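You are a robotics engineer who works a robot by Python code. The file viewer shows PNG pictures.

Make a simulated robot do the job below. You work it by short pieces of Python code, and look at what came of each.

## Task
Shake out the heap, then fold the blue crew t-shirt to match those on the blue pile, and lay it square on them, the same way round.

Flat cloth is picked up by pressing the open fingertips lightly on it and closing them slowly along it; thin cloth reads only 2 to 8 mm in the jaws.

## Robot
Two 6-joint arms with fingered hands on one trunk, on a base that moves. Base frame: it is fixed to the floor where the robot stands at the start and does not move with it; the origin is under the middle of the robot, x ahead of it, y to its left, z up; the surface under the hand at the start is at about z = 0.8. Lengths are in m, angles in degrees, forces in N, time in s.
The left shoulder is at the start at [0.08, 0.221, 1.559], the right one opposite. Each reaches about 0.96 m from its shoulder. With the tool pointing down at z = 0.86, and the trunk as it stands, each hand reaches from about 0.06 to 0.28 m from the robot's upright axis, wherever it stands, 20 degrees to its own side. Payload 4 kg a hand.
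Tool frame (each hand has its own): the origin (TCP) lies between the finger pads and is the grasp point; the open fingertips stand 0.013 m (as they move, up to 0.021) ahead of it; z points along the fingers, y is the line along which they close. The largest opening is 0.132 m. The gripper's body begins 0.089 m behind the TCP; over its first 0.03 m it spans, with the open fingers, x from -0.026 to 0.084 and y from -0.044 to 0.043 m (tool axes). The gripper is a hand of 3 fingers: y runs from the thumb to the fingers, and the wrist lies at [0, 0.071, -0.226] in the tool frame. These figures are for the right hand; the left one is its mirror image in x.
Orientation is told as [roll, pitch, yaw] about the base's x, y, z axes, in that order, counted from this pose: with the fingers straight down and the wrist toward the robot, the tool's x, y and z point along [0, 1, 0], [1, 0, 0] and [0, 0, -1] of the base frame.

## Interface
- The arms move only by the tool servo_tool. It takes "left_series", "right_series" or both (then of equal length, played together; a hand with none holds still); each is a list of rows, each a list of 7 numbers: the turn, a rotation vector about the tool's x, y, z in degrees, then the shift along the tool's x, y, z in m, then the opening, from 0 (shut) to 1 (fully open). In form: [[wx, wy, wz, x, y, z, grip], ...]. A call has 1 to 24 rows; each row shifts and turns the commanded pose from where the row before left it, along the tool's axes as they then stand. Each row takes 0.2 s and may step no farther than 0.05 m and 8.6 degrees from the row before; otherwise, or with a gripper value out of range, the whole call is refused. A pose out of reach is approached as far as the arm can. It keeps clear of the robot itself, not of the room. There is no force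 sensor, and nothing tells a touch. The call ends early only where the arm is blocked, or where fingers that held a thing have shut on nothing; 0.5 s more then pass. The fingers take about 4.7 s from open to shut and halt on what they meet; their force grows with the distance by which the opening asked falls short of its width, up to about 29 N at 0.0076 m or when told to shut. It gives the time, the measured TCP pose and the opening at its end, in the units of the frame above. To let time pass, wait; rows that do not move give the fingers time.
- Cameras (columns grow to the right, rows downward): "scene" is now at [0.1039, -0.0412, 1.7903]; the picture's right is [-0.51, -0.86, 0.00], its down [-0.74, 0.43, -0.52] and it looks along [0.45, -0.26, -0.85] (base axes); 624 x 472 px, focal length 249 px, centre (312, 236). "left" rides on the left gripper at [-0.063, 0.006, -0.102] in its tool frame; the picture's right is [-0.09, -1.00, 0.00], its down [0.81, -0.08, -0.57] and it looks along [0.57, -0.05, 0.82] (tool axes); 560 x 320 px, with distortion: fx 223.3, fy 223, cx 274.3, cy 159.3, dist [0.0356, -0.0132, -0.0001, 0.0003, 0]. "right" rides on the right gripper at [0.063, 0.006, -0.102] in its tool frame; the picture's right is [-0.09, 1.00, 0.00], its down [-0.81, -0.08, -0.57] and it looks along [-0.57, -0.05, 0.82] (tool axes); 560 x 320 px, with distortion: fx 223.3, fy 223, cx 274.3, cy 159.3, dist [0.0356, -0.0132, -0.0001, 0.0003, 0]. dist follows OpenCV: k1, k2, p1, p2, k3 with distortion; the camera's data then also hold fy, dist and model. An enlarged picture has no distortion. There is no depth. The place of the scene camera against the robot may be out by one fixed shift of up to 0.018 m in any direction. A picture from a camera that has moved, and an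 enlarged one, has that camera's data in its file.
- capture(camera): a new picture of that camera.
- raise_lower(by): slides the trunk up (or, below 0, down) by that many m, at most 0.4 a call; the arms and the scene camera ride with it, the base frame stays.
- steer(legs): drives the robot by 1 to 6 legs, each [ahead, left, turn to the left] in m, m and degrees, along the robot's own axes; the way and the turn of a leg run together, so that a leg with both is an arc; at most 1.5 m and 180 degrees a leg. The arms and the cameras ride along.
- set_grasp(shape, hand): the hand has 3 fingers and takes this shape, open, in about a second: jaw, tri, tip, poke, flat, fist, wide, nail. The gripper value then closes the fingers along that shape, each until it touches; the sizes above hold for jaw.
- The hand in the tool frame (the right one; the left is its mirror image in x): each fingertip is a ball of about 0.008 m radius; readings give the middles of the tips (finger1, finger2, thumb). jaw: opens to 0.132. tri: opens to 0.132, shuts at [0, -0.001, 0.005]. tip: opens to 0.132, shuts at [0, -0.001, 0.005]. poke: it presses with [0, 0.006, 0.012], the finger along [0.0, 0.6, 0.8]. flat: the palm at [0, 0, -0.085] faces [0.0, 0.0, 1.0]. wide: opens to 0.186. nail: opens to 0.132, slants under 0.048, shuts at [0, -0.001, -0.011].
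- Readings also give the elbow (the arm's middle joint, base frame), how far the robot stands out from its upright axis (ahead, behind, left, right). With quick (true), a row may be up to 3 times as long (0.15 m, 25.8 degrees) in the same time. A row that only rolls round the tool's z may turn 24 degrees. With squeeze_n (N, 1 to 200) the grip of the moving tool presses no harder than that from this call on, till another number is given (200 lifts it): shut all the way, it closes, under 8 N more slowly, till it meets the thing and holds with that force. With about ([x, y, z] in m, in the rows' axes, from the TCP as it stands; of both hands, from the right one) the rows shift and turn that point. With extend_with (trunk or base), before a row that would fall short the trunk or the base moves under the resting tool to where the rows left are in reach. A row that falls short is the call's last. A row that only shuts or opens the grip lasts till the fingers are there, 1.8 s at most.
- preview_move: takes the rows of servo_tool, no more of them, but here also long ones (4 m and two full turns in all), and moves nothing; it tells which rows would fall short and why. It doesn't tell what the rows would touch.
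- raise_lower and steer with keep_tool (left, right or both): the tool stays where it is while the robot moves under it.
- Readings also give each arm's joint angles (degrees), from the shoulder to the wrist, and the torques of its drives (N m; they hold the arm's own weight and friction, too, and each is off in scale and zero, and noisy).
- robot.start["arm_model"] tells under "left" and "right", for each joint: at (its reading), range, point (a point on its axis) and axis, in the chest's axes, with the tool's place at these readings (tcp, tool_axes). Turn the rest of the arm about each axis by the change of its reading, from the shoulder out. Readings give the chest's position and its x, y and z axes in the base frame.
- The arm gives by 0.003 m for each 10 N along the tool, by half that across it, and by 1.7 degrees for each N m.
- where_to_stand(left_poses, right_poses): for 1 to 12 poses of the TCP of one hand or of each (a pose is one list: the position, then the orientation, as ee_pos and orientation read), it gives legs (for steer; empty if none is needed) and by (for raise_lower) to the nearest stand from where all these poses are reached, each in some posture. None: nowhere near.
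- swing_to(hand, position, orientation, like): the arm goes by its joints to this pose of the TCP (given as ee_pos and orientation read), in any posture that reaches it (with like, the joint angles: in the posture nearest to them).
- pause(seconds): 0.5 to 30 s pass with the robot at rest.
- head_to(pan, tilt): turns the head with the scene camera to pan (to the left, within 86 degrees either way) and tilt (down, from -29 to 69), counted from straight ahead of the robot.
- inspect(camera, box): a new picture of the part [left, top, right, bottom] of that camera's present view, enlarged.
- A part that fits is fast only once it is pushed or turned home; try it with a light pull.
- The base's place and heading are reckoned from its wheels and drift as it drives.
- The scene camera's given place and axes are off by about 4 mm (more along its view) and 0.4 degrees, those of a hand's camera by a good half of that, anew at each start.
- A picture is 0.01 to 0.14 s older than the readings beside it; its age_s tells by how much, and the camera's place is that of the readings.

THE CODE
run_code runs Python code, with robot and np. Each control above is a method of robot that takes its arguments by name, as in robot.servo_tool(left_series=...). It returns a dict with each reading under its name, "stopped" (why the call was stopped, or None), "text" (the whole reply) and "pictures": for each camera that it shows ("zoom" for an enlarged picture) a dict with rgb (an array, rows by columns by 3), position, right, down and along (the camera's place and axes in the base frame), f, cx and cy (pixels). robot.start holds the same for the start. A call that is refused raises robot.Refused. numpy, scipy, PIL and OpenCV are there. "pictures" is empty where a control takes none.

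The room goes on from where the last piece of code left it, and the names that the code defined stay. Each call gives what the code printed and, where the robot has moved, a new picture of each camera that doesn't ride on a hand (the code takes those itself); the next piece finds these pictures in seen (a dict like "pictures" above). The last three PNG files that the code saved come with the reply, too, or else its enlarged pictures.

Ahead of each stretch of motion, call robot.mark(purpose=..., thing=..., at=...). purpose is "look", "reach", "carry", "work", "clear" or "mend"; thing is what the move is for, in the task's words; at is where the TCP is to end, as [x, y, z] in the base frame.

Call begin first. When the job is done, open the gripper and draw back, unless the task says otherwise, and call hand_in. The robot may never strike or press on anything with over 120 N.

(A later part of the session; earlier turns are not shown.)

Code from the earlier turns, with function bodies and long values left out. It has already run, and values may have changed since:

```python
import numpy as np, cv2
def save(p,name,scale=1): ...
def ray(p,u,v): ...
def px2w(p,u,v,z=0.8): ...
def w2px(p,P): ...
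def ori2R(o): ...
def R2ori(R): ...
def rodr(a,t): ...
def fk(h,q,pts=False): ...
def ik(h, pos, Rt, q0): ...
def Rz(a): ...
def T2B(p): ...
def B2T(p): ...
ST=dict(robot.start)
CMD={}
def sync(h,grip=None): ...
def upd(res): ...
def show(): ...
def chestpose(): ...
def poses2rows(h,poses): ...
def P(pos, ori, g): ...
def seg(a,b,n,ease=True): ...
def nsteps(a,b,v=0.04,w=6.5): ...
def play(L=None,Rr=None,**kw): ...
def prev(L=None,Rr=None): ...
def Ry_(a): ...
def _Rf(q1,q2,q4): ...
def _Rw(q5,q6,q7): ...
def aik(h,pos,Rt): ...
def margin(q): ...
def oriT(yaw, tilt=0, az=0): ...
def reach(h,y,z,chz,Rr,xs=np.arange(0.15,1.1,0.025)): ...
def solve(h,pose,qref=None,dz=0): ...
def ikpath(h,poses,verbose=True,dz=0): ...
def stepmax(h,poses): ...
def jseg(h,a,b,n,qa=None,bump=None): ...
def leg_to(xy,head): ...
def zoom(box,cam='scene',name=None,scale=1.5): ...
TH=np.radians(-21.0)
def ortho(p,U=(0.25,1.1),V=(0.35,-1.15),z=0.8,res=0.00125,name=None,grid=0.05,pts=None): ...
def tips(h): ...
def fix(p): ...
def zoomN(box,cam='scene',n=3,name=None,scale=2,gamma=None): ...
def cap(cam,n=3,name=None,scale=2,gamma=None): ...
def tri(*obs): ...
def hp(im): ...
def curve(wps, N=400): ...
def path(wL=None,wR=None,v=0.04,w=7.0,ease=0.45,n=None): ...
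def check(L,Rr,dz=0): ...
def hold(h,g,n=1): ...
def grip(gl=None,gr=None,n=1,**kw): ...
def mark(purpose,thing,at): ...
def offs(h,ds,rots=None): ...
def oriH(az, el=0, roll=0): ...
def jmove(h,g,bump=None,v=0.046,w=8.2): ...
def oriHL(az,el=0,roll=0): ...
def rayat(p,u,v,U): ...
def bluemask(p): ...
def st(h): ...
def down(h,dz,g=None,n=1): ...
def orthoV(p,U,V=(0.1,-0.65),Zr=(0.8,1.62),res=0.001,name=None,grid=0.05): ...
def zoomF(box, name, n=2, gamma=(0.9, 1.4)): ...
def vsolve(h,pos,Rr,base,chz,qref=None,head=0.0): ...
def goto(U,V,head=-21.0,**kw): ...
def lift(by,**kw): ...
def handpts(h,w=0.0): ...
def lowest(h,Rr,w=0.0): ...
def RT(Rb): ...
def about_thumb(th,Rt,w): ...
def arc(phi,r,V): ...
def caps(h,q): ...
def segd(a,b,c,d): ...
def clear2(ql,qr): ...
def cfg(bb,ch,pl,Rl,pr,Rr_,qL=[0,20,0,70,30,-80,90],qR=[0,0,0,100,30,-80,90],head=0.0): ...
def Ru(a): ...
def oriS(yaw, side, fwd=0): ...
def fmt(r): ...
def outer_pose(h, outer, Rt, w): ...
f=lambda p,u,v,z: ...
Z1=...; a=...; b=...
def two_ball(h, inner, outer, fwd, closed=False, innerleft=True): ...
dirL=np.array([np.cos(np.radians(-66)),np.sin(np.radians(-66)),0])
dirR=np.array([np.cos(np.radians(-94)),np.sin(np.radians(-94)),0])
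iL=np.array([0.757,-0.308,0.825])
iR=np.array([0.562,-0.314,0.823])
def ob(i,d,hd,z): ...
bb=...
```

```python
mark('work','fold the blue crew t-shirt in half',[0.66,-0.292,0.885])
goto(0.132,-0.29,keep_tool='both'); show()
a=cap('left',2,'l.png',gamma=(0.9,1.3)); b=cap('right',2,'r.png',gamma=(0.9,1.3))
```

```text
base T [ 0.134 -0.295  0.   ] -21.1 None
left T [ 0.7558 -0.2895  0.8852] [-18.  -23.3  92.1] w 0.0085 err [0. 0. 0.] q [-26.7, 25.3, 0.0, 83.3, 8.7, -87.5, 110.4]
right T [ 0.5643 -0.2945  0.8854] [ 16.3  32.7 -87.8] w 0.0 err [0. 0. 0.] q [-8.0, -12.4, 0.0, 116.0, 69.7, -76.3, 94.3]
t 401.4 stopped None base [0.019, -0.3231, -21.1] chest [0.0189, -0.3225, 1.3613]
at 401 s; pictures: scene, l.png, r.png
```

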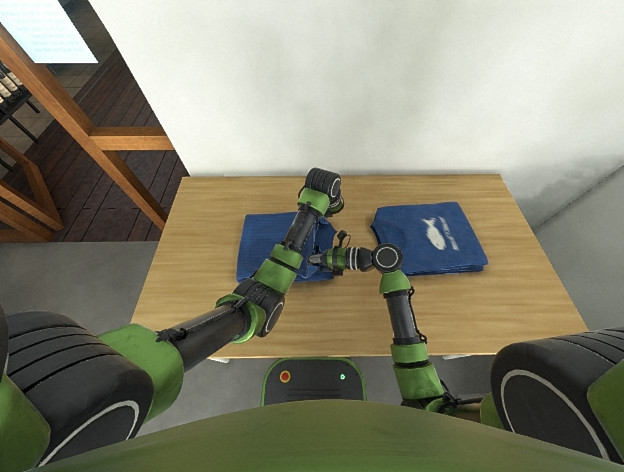

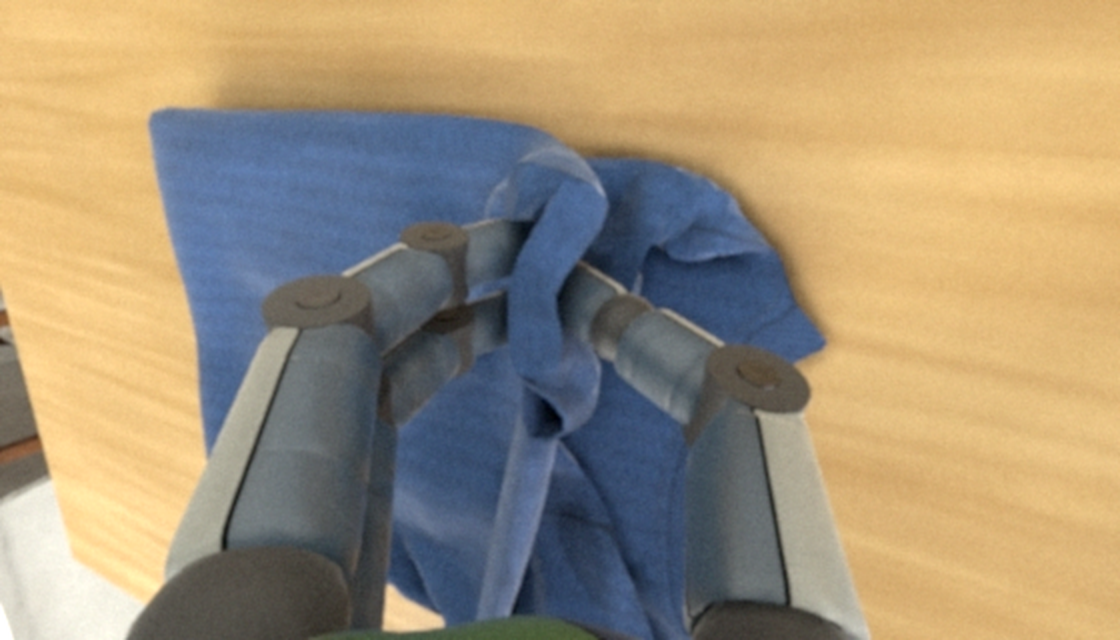

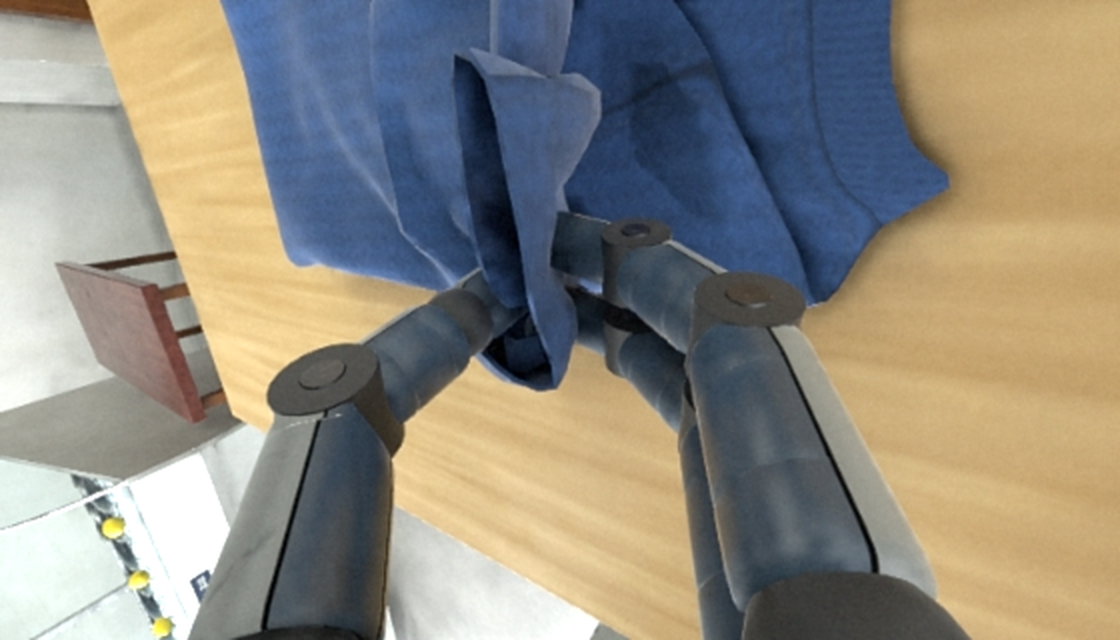

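```python
def PB(h,inner,outer,fwd,closed=False):
    p,Rt,g=two_ball(h,inner,outer,fwd,closed); return P(p,Rt,g)
iL=np.array([0.758,-0.309,0.826]); iR=np.array([0.563,-0.315,0.824])
up=lambda p,dz:np.array(p)+[0,0,dz]
iL1=up(iL,0.011); iR1=up(iR,0.011)
wl=[PB('left',iL1,ob(iL1,dirL,0.0165,iL1[2]-0.005),12,True)]
wr=[PB('right',iR1,ob(iR1,dirR,0.0165,iR1[2]-0.005),5,True)]
Lp,Rp=path(wl,wr,v=0.012,w=4)
n=11
for k in range(1,n+1):
    s=k/n
    a_=up(iL,0.011-0.007*s); b_=up(iR,0.011-0.007*s)
    Lp.append(PB('left',a_,ob(a_,dirL,0.0168+(0.060-0.0168)*s,a_[2]-0.005+0.002*s),12-2*s))
    Rp.append(PB('right',b_,ob(b_,dirR,0.0168+(0.066-0.0168)*s,b_[2]-0.005+0.002*s),5-2*s))
for s in(1/3,2/3,1):
    a_=up(iL,0.004*(1-s)); b_=up(iR,0.004*(1-s))
    Lp.append(PB('left',a_,ob(a_,dirL,0.062,0.827+(0.814-0.827)*s),10)); Rp.append(PB('right',b_,ob(b_,dirR,0.068,0.825+(0.814-0.825)*s),3))
ok=check(Lp,Rp); prev(Lp,Rp)
if ok:
    mark('work','fold the blue crew t-shirt in half',[0.66,-0.34,0.825])
    play(Lp,Rp); show()
    print([B2T(t).round(4) for t in tips('left')]); print([B2T(t).round(4) for t in tips('right')])
    Z1=zoomN([225,180,385,300],name='z1.png',gamma=(0.9,1.3),n=2)
    a=zoomN([150,40,420,250],cam='left',n=2,name='l.png',gamma=(0.8,1.4)); b=zoomN([150,20,420,240],cam='right',n=2,name='r.png',gamma=(0.8,1.4))
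```

```text
left margins [29, 31, 33, 35, 37, 39, 39, 37, 38, 39, 39, 39, 40, 40, 40, 40, 40, 41, 41, 40, 39, 38] maxjump 3.8 end q [-26.  32.   0.  62.  14. -67. 134.]
  n 22 step (np.float64(3.9), np.float64(0.008))
right margins [32, 32, 33, 33, 34, 34, 33, 33, 32, 31, 30, 29, 29, 28, 28, 27, 27, 26, 26, 27, 27, 28] maxjump 4.6 end q [-11.  -6.   0. 111.  46. -87. 109.]
  n 22 step (np.float64(4.1), np.float64(0.009))
every row is in reach
left fingertips at the last pose, as now bent (base frame): [[0.61, -0.581, 0.825], [0.586, -0.582, 0.82], [0.598, -0.599, 0.822]]
right fingertips at the last pose, as now bent (base frame): [[0.406, -0.537, 0.817], [0.385, -0.527, 0.816], [0.403, -0.517, 0.82]]
left T [ 0.7694 -0.338   0.825 ] [ -9.3 -10.9 113.8] w 0.0457 err [-0.6  0.3  0.6] q [-26.4, 31.4, 0.0, 64.5, 13.5, -68.5, 134.1]
right T [ 0.56   -0.35    0.8236] [  3.1   8.1 -94.1] w 0.0515 err [-0.3  0.1  0.2] q [-11.1, -6.7, 0.0, 111.9, 45.0, -86.9, 109.4]
t 406.2 stopped None base [0.019, -0.3231, -21.1] chest [0.019, -0.323, 1.3613]
[array([ 0.7684, -0.3046,  0.8276]), array([ 0.7462, -0.3134,  0.824 ]), array([ 0.7827, -0.3661,  0.8152])]
[array([ 0.5697, -0.3837,  0.8149]), array([ 0.5453, -0.3811,  0.8137]), array([ 0.5633, -0.3153,  0.8241])]
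at 406 s; pictures: scene, z1.png, l.png, r.png
```

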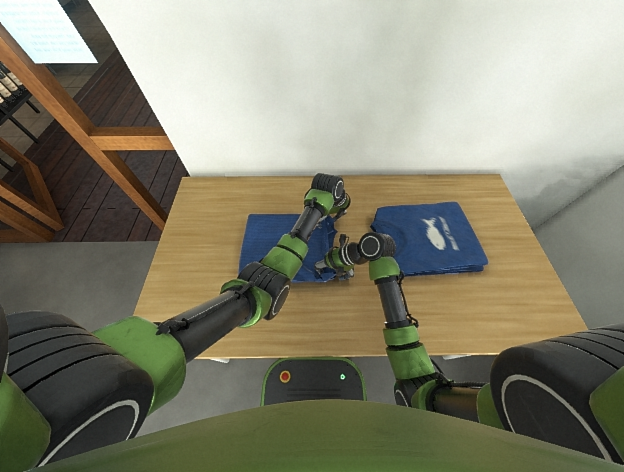

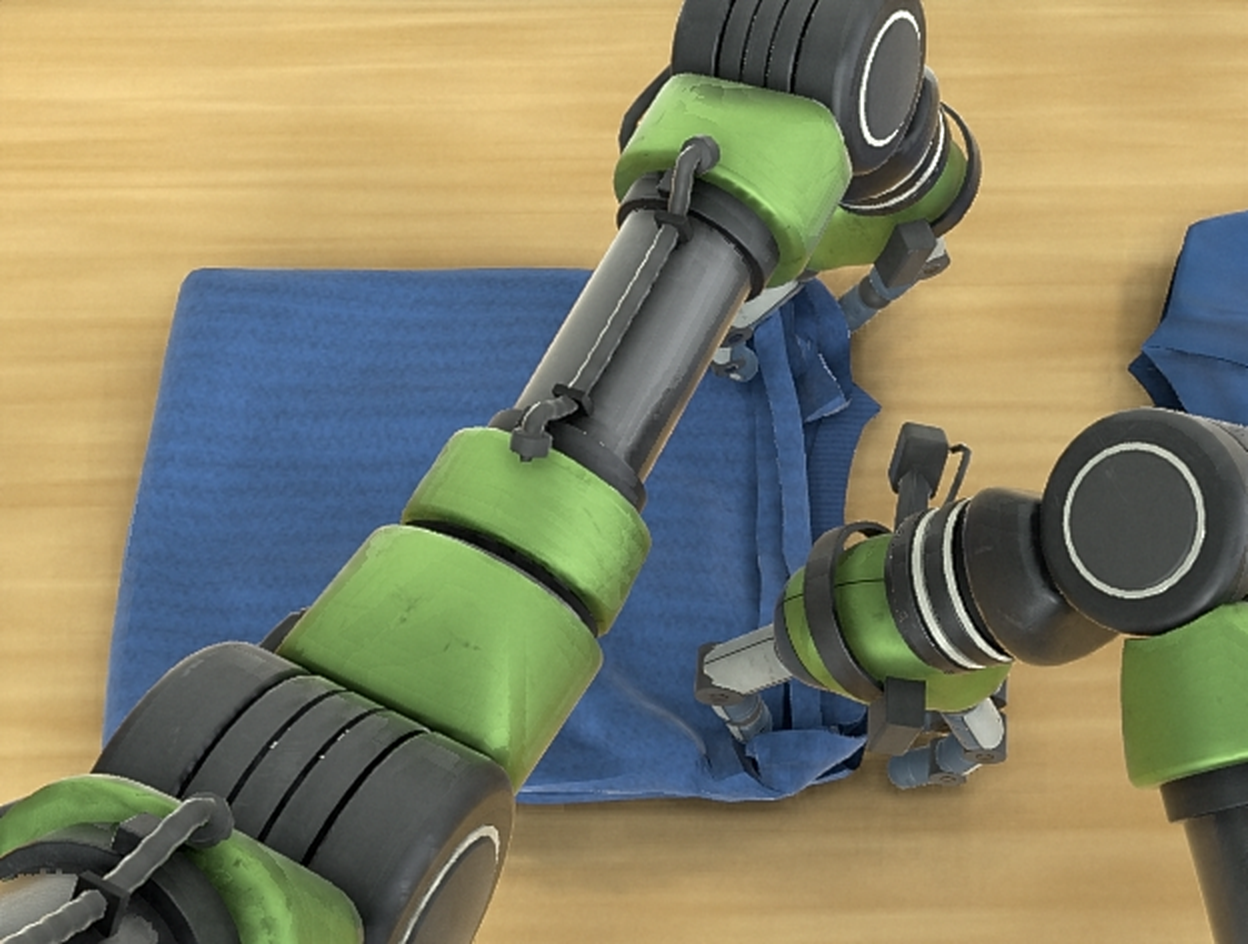

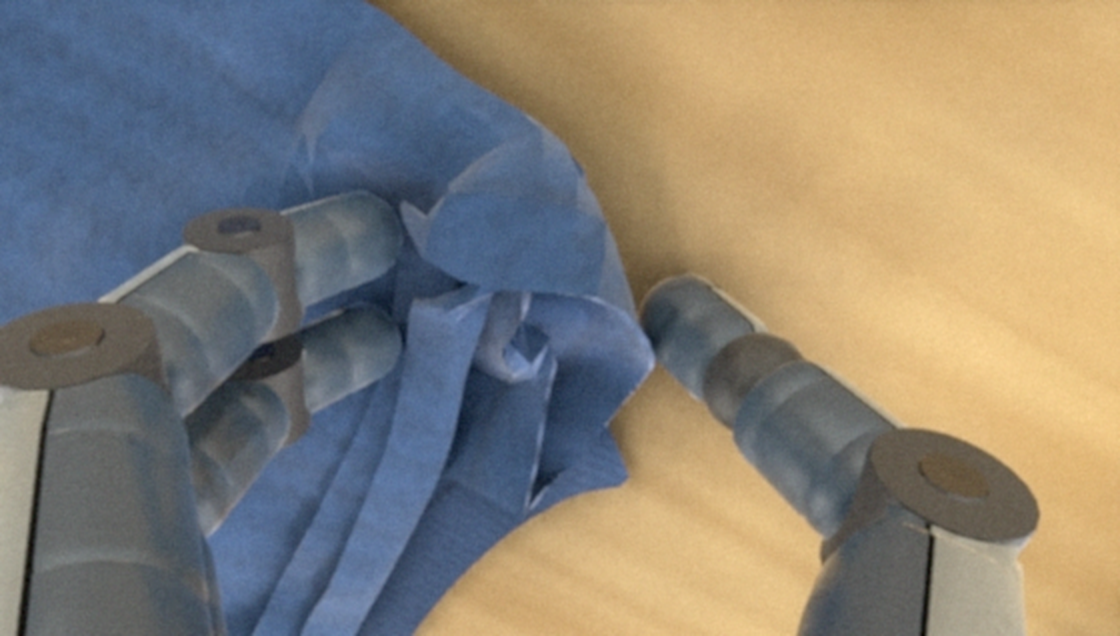

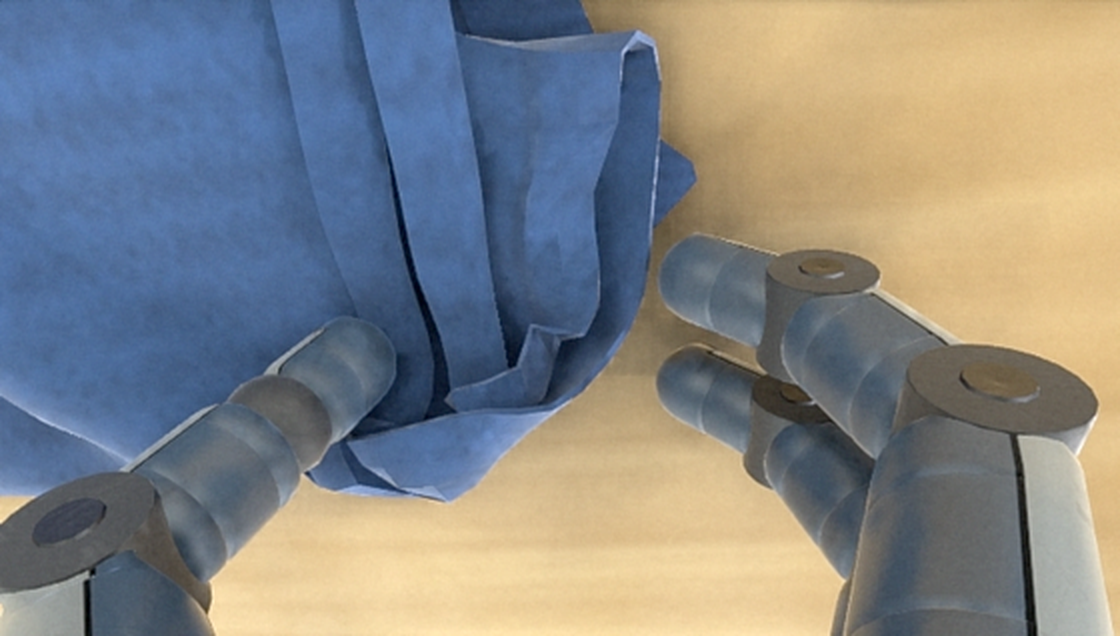

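```python
iL2=iL-0.005*dirL+[0,0,-0.005]; iR2=iR-0.005*dirR+[0,0,-0.005]
Lp=[];Rp=[]
# inner tips shift a little and press, outer tips come down on the table
for dh,dz,zo in((0.005,0.0015,0.813),(0.005,-0.002,0.812),(0.005,-0.005,0.8115)):
    a_=iL-dh*dirL+[0,0,dz]; b_=iR-dh*dirR+[0,0,dz]
    Lp.append(PB('left',a_,ob(a_,dirL,0.067,zo),10)); Rp.append(PB('right',b_,ob(b_,dirR,0.071,zo),3))
n=13
for k in range(1,n+1):
    s=k/n; e=max(0,(s-0.7)/0.3)
    a_=up(iL2,0.001*e); b_=up(iR2,0.002*e)
    Lp.append(PB('left',a_,ob(a_,dirL,0.067+(0.0145-0.067)*s,0.8115+0.002*e),10,k==n)); Rp.append(PB('right',b_,ob(b_,dirR,0.071+(0.015-0.071)*s,0.8115+0.002*e),3,k==n))
Lp.append(Lp[-1]); Rp.append(Rp[-1])
ok=check(Lp,Rp); prev(Lp,Rp)
if ok:
    mark('reach','shoulders and hem of the folded blue crew t-shirt',[0.66,-0.315,0.822])
    play(Lp,Rp,squeeze_n=18); show()
    print([B2T(t).round(4) for t in tips('left')]); print([B2T(t).round(4) for t in tips('right')])
    Z1=zoomN([225,180,385,300],name='z1.png',gamma=(0.9,1.3),n=2)
    a=zoomN([150,40,420,250],cam='left',n=2,name='l.png',gamma=(0.8,1.4)); b=zoomN([150,20,420,240],cam='right',n=2,name='r.png',gamma=(0.8,1.4))
```

```text
left margins [38, 39, 39, 39, 39, 39, 39, 39, 38, 38, 38, 37, 37, 36, 36, 35, 35] maxjump 6.7 end q [-30.  41.   0.  47.  -1. -74. 137.]
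  n 17 step (np.float64(5.1), np.float64(0.002))
right margins [29, 29, 28, 29, 29, 29, 30, 30, 30, 31, 31, 32, 32, 33, 33, 33, 33] maxjump 6.1 end q [ -5.  -8.   0. 105.  65. -82.  98.]
  n 17 step (np.float64(5.3), np.float64(0.003))
every row is in reach
left fingertips at the last pose, as now bent (base frame): [[0.607, -0.536, 0.834], [0.583, -0.535, 0.831], [0.598, -0.59, 0.802]]
right fingertips at the last pose, as now bent (base frame): [[0.41, -0.53, 0.802], [0.388, -0.52, 0.801], [0.425, -0.47, 0.833]]
left T [ 0.7586 -0.3136  0.8224] [-11.  -30.4 113.9] w 0.0115 err [-0.5 -0.3  0.6] q [-30.0, 39.5, 0.0, 49.2, -0.9, -75.5, 137.6]
right T [ 0.5628 -0.3203  0.8214] [  3.7  26.5 -93.9] w 0.0122 err [ 0.2 -0.6  0.3] q [-5.7, -8.5, 0.0, 106.1, 64.8, -81.5, 98.4]
t 410.0 stopped None base [0.019, -0.3231, -21.1] chest [0.0189, -0.3228, 1.3613]
[array([ 0.7661, -0.2994,  0.8263]), array([ 0.7429, -0.3059,  0.8231]), array([ 0.7617, -0.3198,  0.8178])]
[array([ 0.5747, -0.3293,  0.8151]), array([ 0.5515, -0.3259,  0.8132]), array([ 0.5632, -0.3114,  0.824 ])]
at 410 s; pictures: scene, z1.png, l.png, r.png
```

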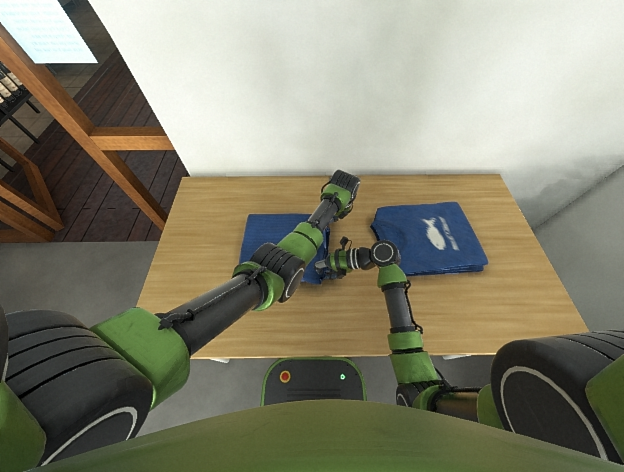

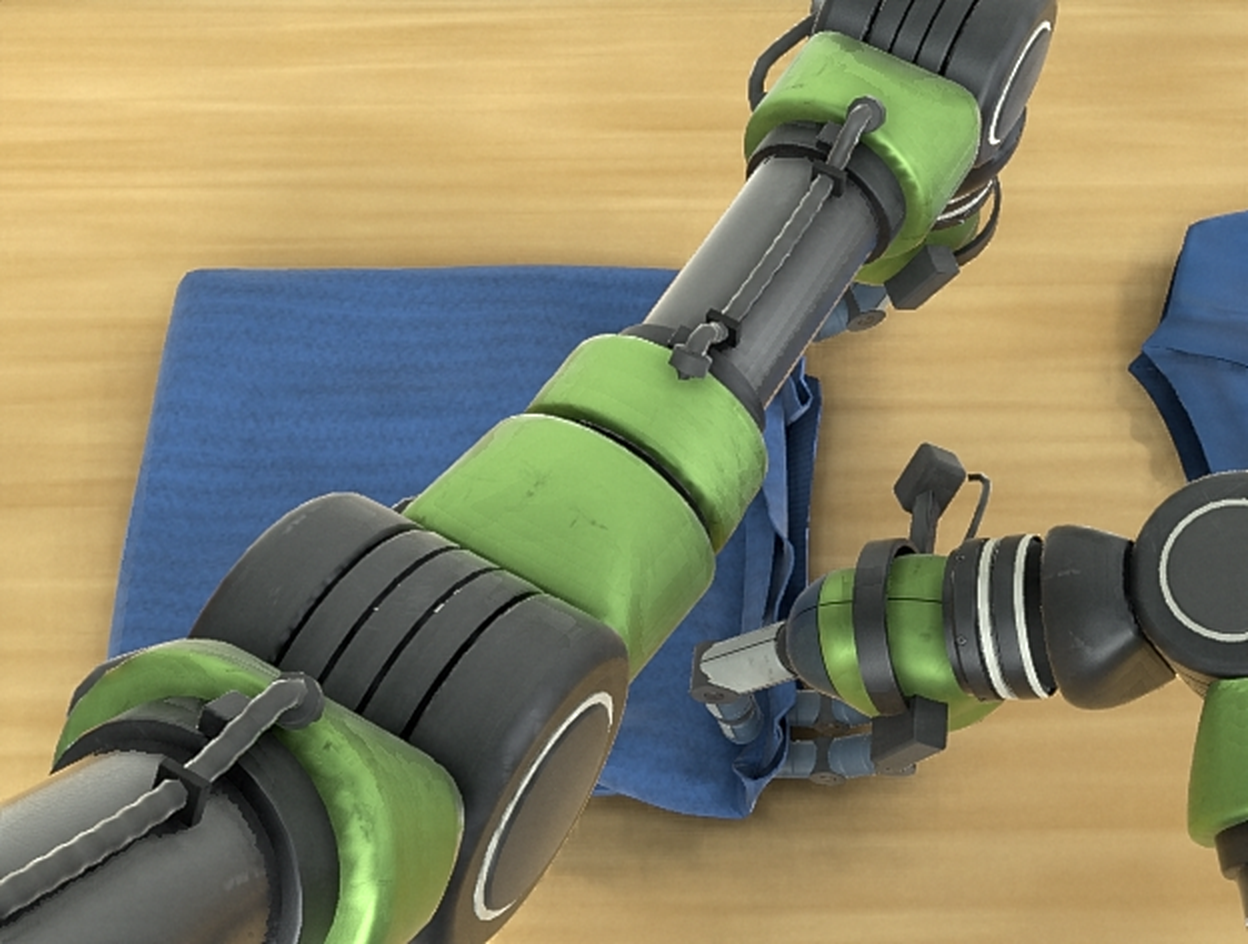

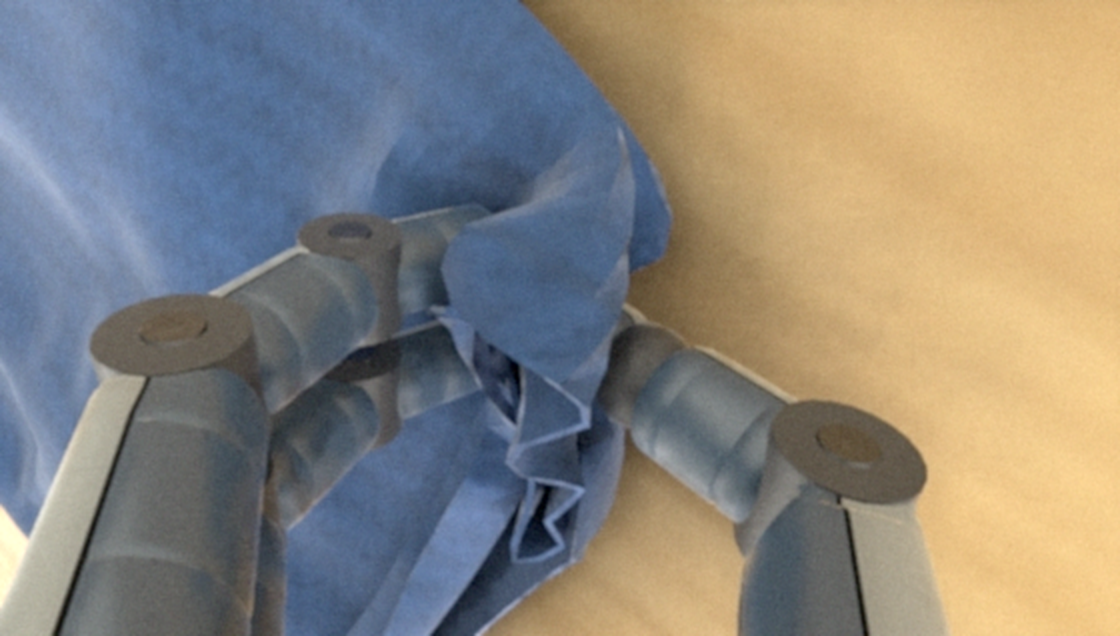

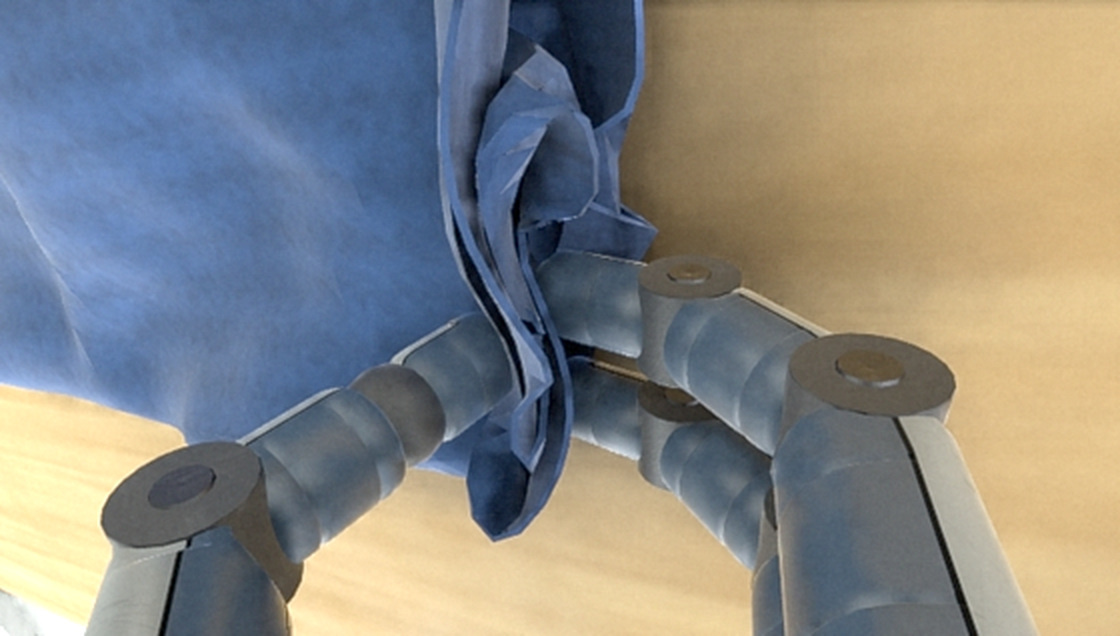

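```python
pL=B2T(CMD['left'][0]); pR=B2T(CMD['right'][0])
RLc=Rz(-TH)@CMD['left'][1]; RRc=Rz(-TH)@CMD['right'][1]
wl=[P(pL+[0.002,0.006,0.055],oriS(108,26,13),0)]; wr=[P(pR+[-0.002,0.008,0.055],oriS(-93,24,7),0)]
Lp,Rp=path(wl,wr,v=0.012,w=4)
ok=check(Lp,Rp)
if ok:
    mark('carry','folded blue crew t-shirt',[0.66,-0.31,0.877])
    play(Lp,Rp); show()
    Z1=zoomN([225,180,385,300],name='z1.png',gamma=(0.9,1.3),n=2)
    a=cap('left',2,'l.png',gamma=(0.8,1.4)); b=cap('right',2,'r.png',gamma=(0.8,1.4))
```

```text
left margins [35, 37, 38, 37, 37, 37, 37] maxjump 5.9 end q [-29.  28.   0.  77.   2. -78. 127.]
  n 7 step (np.float64(2.9), np.float64(0.01))
right margins [33, 33, 33, 32, 32, 32, 32] maxjump 1.9 end q [ -8.  -8.   0. 115.  61. -83. 107.]
  n 7 step (np.float64(0.6), np.float64(0.01))
left T [ 0.7607 -0.3073  0.8769] [-20.4 -20.7 108.6] w 0.0112 err [-0.3 -0.1  0.1] q [-29.3, 27.4, 0.0, 78.1, 2.0, -79.5, 127.5]
right T [ 0.5605 -0.3115  0.8763] [  5.4  24.4 -93.2] w 0.0121 err [0.2 0.3 0.2] q [-8.5, -8.2, 0.0, 115.9, 60.7, -83.5, 107.5]
t 412.2 stopped None base [0.019, -0.3231, -21.1] chest [0.0189, -0.3227, 1.3613]
at 412 s; pictures: scene, z1.png, l.png, r.png
```

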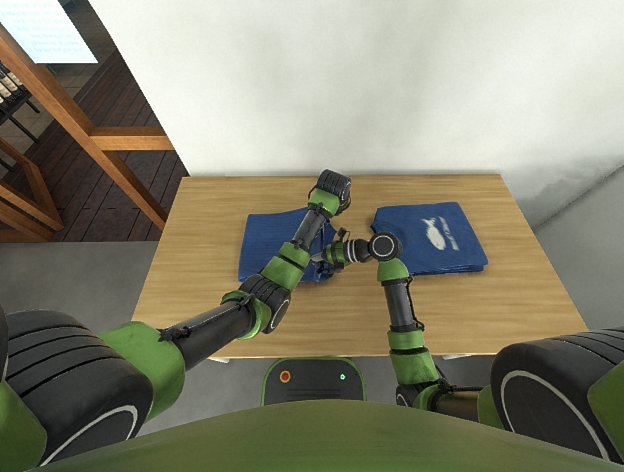

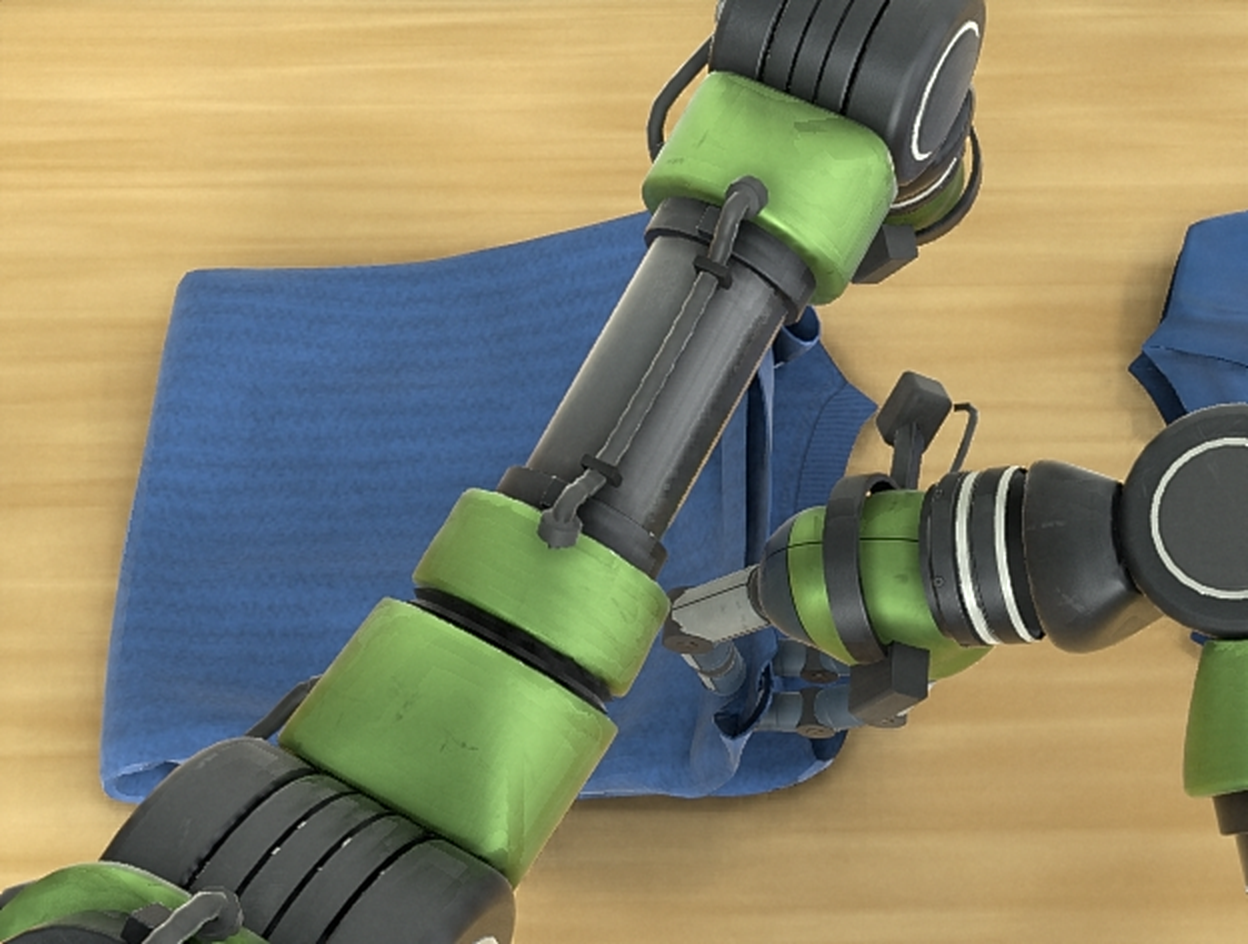

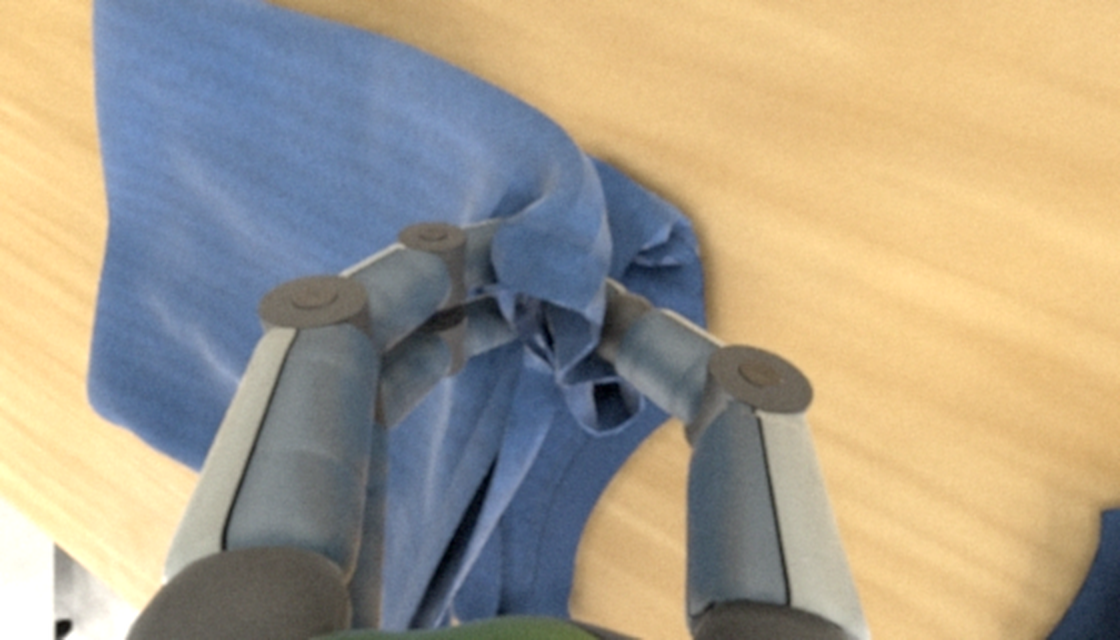

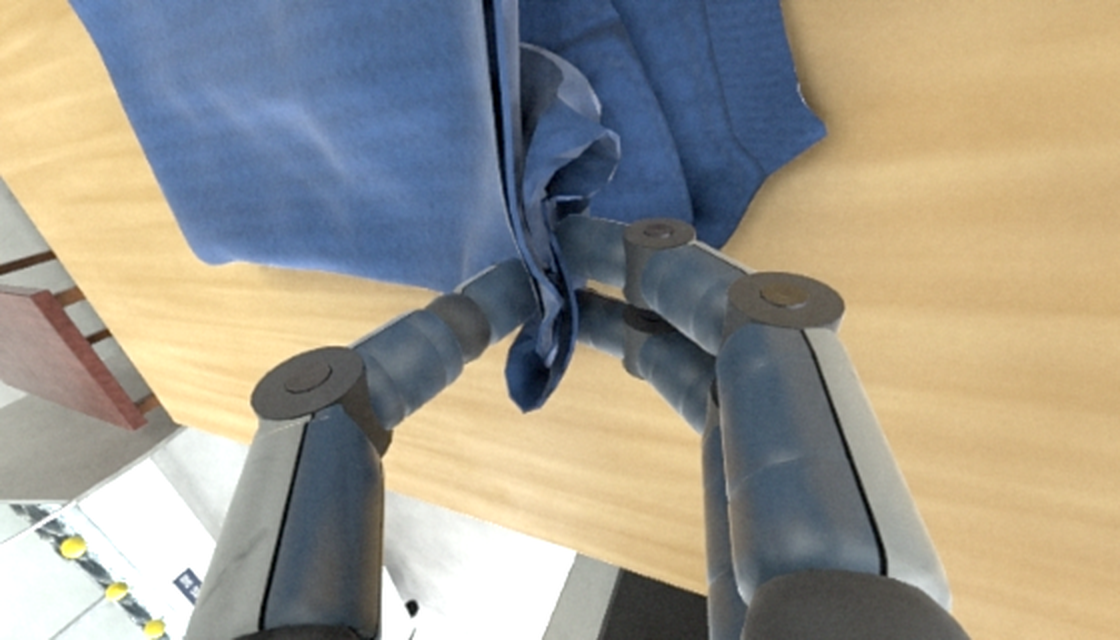

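```python
iL=np.array([0.758,-0.298,0.826]); iR=np.array([0.563,-0.303,0.824])
iL1=up(iL,0.008); iR1=up(iR,0.008)
wl=[PB('left',iL1,ob(iL1,dirL,0.0165,iL1[2]-0.003),6,True)]
wr=[PB('right',iR1,ob(iR1,dirR,0.0165,iR1[2]-0.003),3,True)]
Lp,Rp=path(wl,wr,v=0.012,w=4)
n=12; DL,DR=0.071,0.077
for k in range(1,n+1):
    s=k/n
    a_=up(iL,0.008-0.009*s); b_=up(iR,0.008-0.009*s)
    Lp.append(PB('left',a_,ob(a_,dirL,0.019+(DL-0.019)*s,0.831-0.004*s),6-3*s))
    Rp.append(PB('right',b_,ob(b_,dirR,0.019+(DR-0.019)*s,0.829-0.004*s),3-2*s))
for s in(0.3,0.6,0.85,1):
    a_=np.r_[iL[:2],0.825+(0.812-0.825)*s]; b_=np.r_[iR[:2],0.823+(0.8115-0.823)*s]
    Lp.append(PB('left',a_,ob(a_,dirL,DL,0.827+(0.8108-0.827)*s),3)); Rp.append(PB('right',b_,ob(b_,dirR,DR,0.825+(0.8108-0.825)*s),1))
ok=check(Lp,Rp); prev(Lp,Rp)
if ok:
    mark('mend','shoulders and hem of the folded blue crew t-shirt',[0.66,-0.335,0.816])
    play(Lp,Rp); show()
    print([B2T(t).round(4) for t in tips('left')]); print([B2T(t).round(4) for t in tips('right')])
    Z1=zoomN([225,180,385,300],name='z1.png',gamma=(0.9,1.3),n=2)
    a=zoomN([150,40,420,250],cam='left',n=2,name='l.png',gamma=(0.8,1.4)); b=zoomN([150,20,420,240],cam='right',n=2,name='r.png',gamma=(0.8,1.4))
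```

```text
left margins [37, 37, 38, 39, 40, 40, 39, 40, 41, 42, 42, 42, 43, 43, 43, 43, 43, 43, 44, 44, 43, 43, 43] maxjump 3.5 end q [-21.  30.   0.  64.  28. -65. 129.]
  n 23 step (np.float64(4.0), np.float64(0.007))
right margins [32, 32, 32, 31, 31, 31, 31, 30, 29, 28, 28, 27, 27, 26, 26, 25, 25, 25, 24, 25, 26, 26, 27] maxjump 4.4 end q [-16.  -3.   0. 109.  37. -88. 115.]
  n 23 step (np.float64(4.1), np.float64(0.007))
every row is in reach
left fingertips at the last pose, as now bent (base frame): [[0.614, -0.574, 0.812], [0.59, -0.575, 0.811], [0.603, -0.593, 0.815]]
right fingertips at the last pose, as now bent (base frame): [[0.407, -0.534, 0.813], [0.385, -0.524, 0.811], [0.404, -0.512, 0.814]]
left T [ 0.7723 -0.3305  0.8206] [ -3.1  -1.3 113.9] w 0.0531 err [ 0.1 -0.3  4.7] q [-21.1, 29.4, 0.0, 65.9, 26.8, -66.6, 129.4]
right T [ 0.5604 -0.3399  0.8203] [  1.1   1.5 -93.8] w 0.061 err [0.9 1.7 4.7] q [-16.2, -3.5, 0.0, 109.8, 38.1, -88.8, 114.8]
t 417.5 stopped None base [0.019, -0.323, -21.1] chest [0.0172, -0.3214, 1.3614]
[array([ 0.7692, -0.2939,  0.8173]), array([ 0.7465, -0.3029,  0.8158]), array([ 0.7877, -0.362 ,  0.8151])]
[array([ 0.5703, -0.3772,  0.8147]), array([ 0.5457, -0.3769,  0.8147]), array([ 0.5641, -0.2987,  0.817 ])]
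at 418 s; pictures: scene, z1.png, l.png, r.png
```

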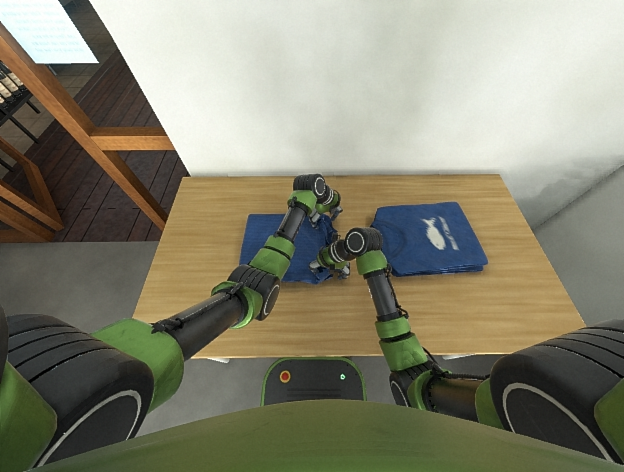

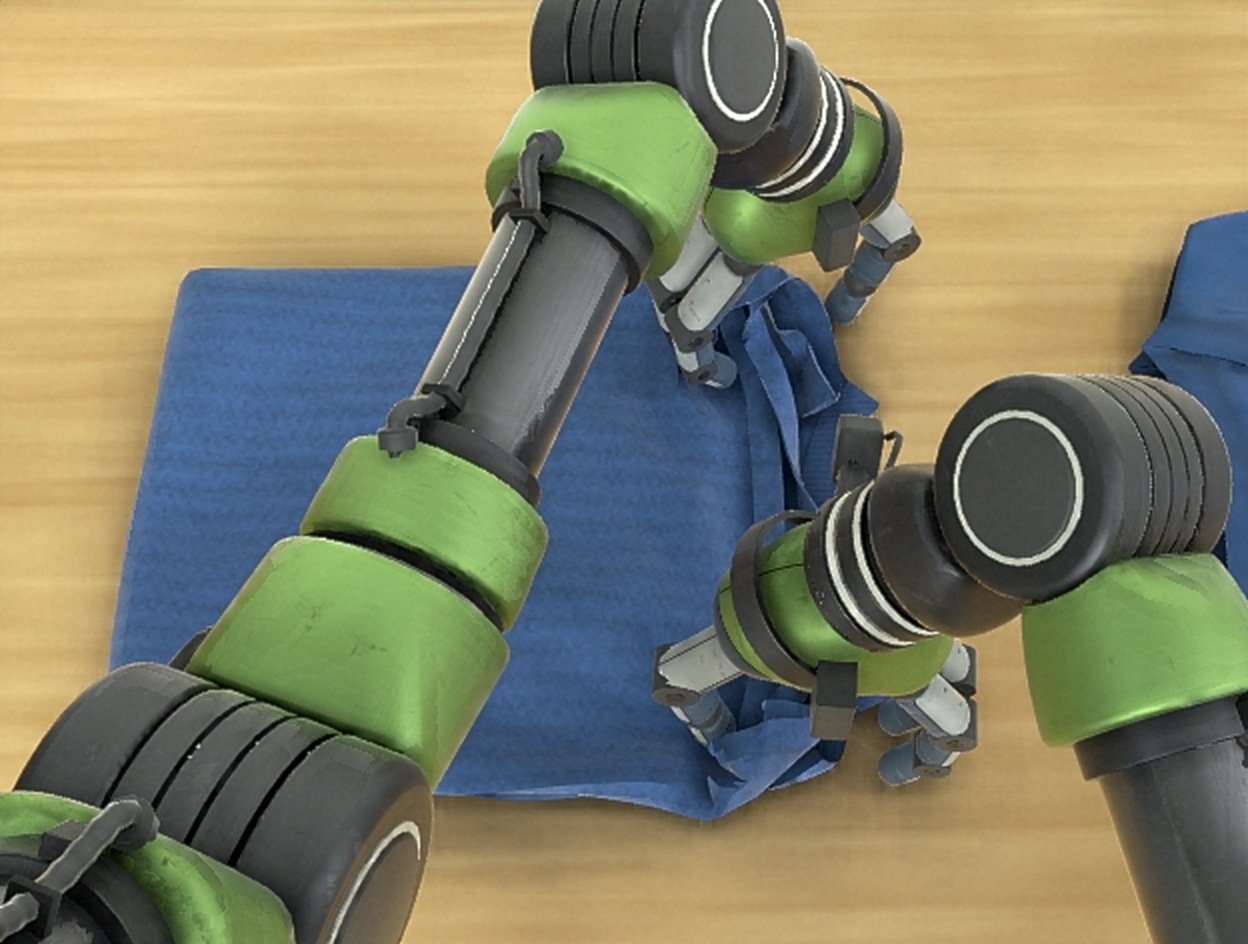

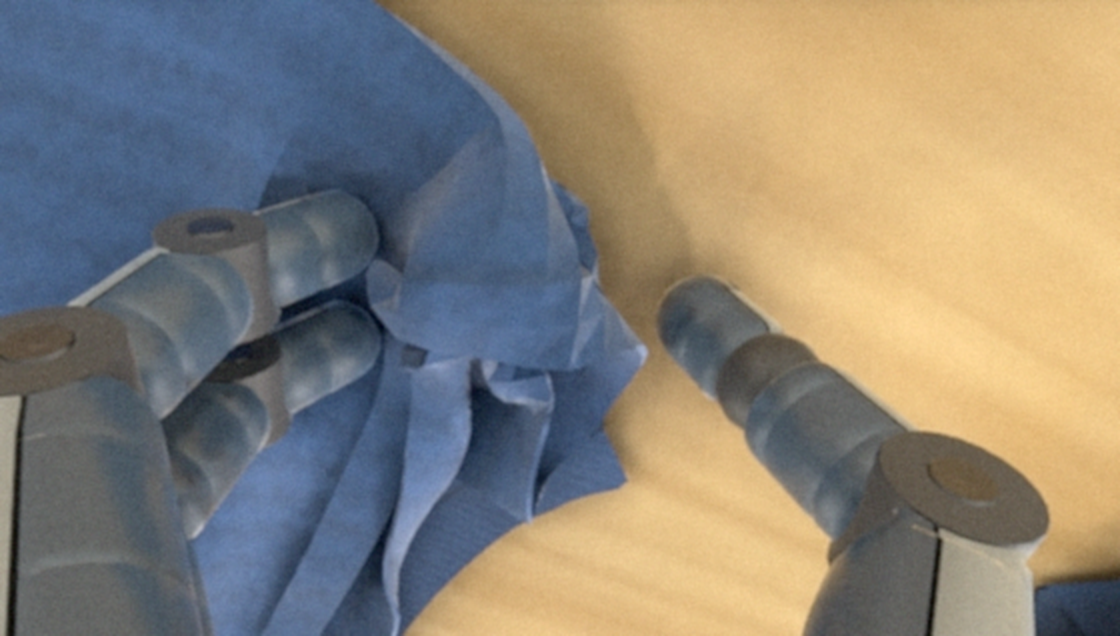

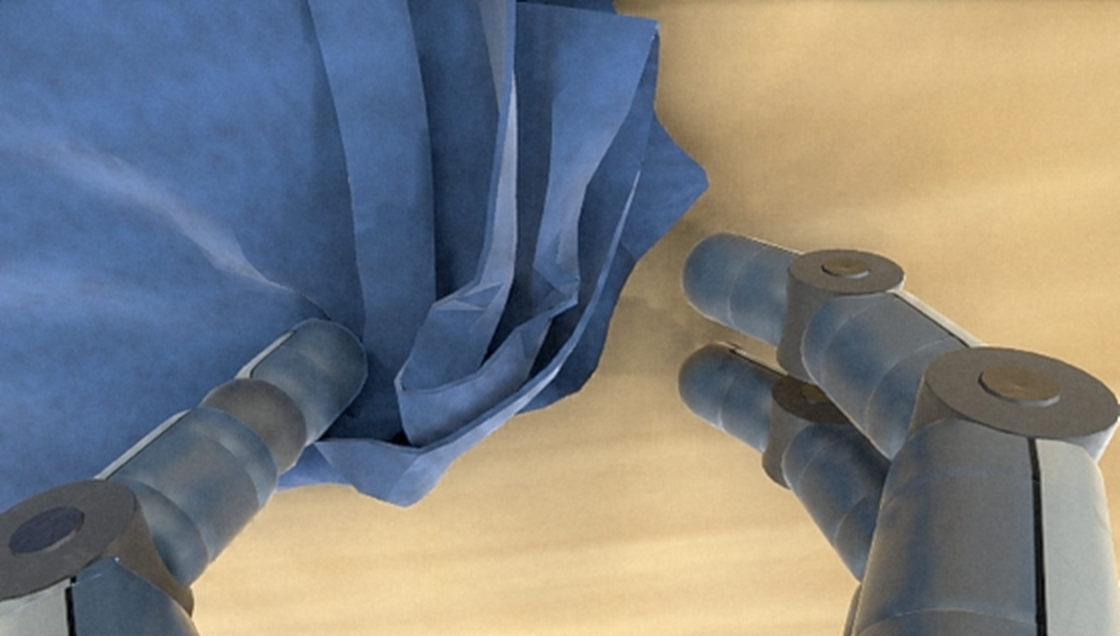

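```python
Lp=[];Rp=[]
aL=np.r_[iL[:2],0.8135]; aR=np.r_[iR[:2],0.8135]
for zo in(0.8085,0.8072):
    Lp.append(PB('left',aL,ob(aL,dirL,DL-0.001,zo),3)); Rp.append(PB('right',aR,ob(aR,dirR,DR-0.001,zo),1))
n=16
for k in range(1,n+1):
    s=k/n; zo=0.8072+0.002*s**2
    Lp.append(PB('left',aL,ob(aL,dirL,DL+(0.016-DL)*s,zo),3,k==n)); Rp.append(PB('right',aR,ob(aR,dirR,DR+(0.016-DR)*s,zo),1,k==n))
Lp.append(Lp[-1]); Rp.append(Rp[-1])
ok=check(Lp,Rp)
if ok:
    mark('mend','shoulders and hem of the folded blue crew t-shirt',[0.66,-0.31,0.816])
    play(Lp,Rp,squeeze_n=25); show()
    print([B2T(t).round(4) for t in tips('left')]); print([B2T(t).round(4) for t in tips('right')])
    Z1=zoomN([225,180,385,300],name='z1.png',gamma=(0.9,1.3),n=2)
    a=zoomN([150,40,420,250],cam='left',n=2,name='l.png',gamma=(0.8,1.4)); b=zoomN([150,20,420,240],cam='right',n=2,name='r.png',gamma=(0.8,1.4))
```

```text
left margins [42, 42, 42, 42, 41, 41, 41, 41, 41, 41, 41, 41, 40, 40, 40, 40, 39, 39, 39] maxjump 4.9 end q [-23.  35.   0.  58.  16. -72. 133.]
  n 19 step (np.float64(3.1), np.float64(0.002))
right margins [27, 28, 28, 28, 28, 28, 29, 29, 29, 30, 30, 30, 30, 31, 31, 31, 32, 32, 32] maxjump 2.9 end q [-12.  -5.   0. 106.  52. -83. 108.]
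  n 19 step (np.float64(3.2), np.float64(0.002))
left T [ 0.7614 -0.3071  0.8177] [ -2.9 -14.9 113.9] w 0.0146 err [-0.3 -1.   1.9] q [-23.2, 33.4, 0.0, 60.6, 15.7, -74.1, 134.0]
right T [ 0.5626 -0.3127  0.8175] [  1.1  14.8 -93.9] w 0.0148 err [ 0.3 -0.3  1.9] q [-12.9, -5.3, 0.0, 107.2, 51.6, -82.7, 108.8]
t 421.7 stopped None base [0.019, -0.3231, -21.1] chest [0.0185, -0.3229, 1.3613]
[array([ 0.7676, -0.2917,  0.8174]), array([ 0.7463, -0.3023,  0.8175]), array([ 0.7649, -0.3154,  0.8141])]
[array([ 0.5743, -0.3218,  0.8126]), array([ 0.5495, -0.3214,  0.8118]), array([ 0.5632, -0.3052,  0.8191])]
at 422 s; pictures: scene, z1.png, l.png, r.png
```

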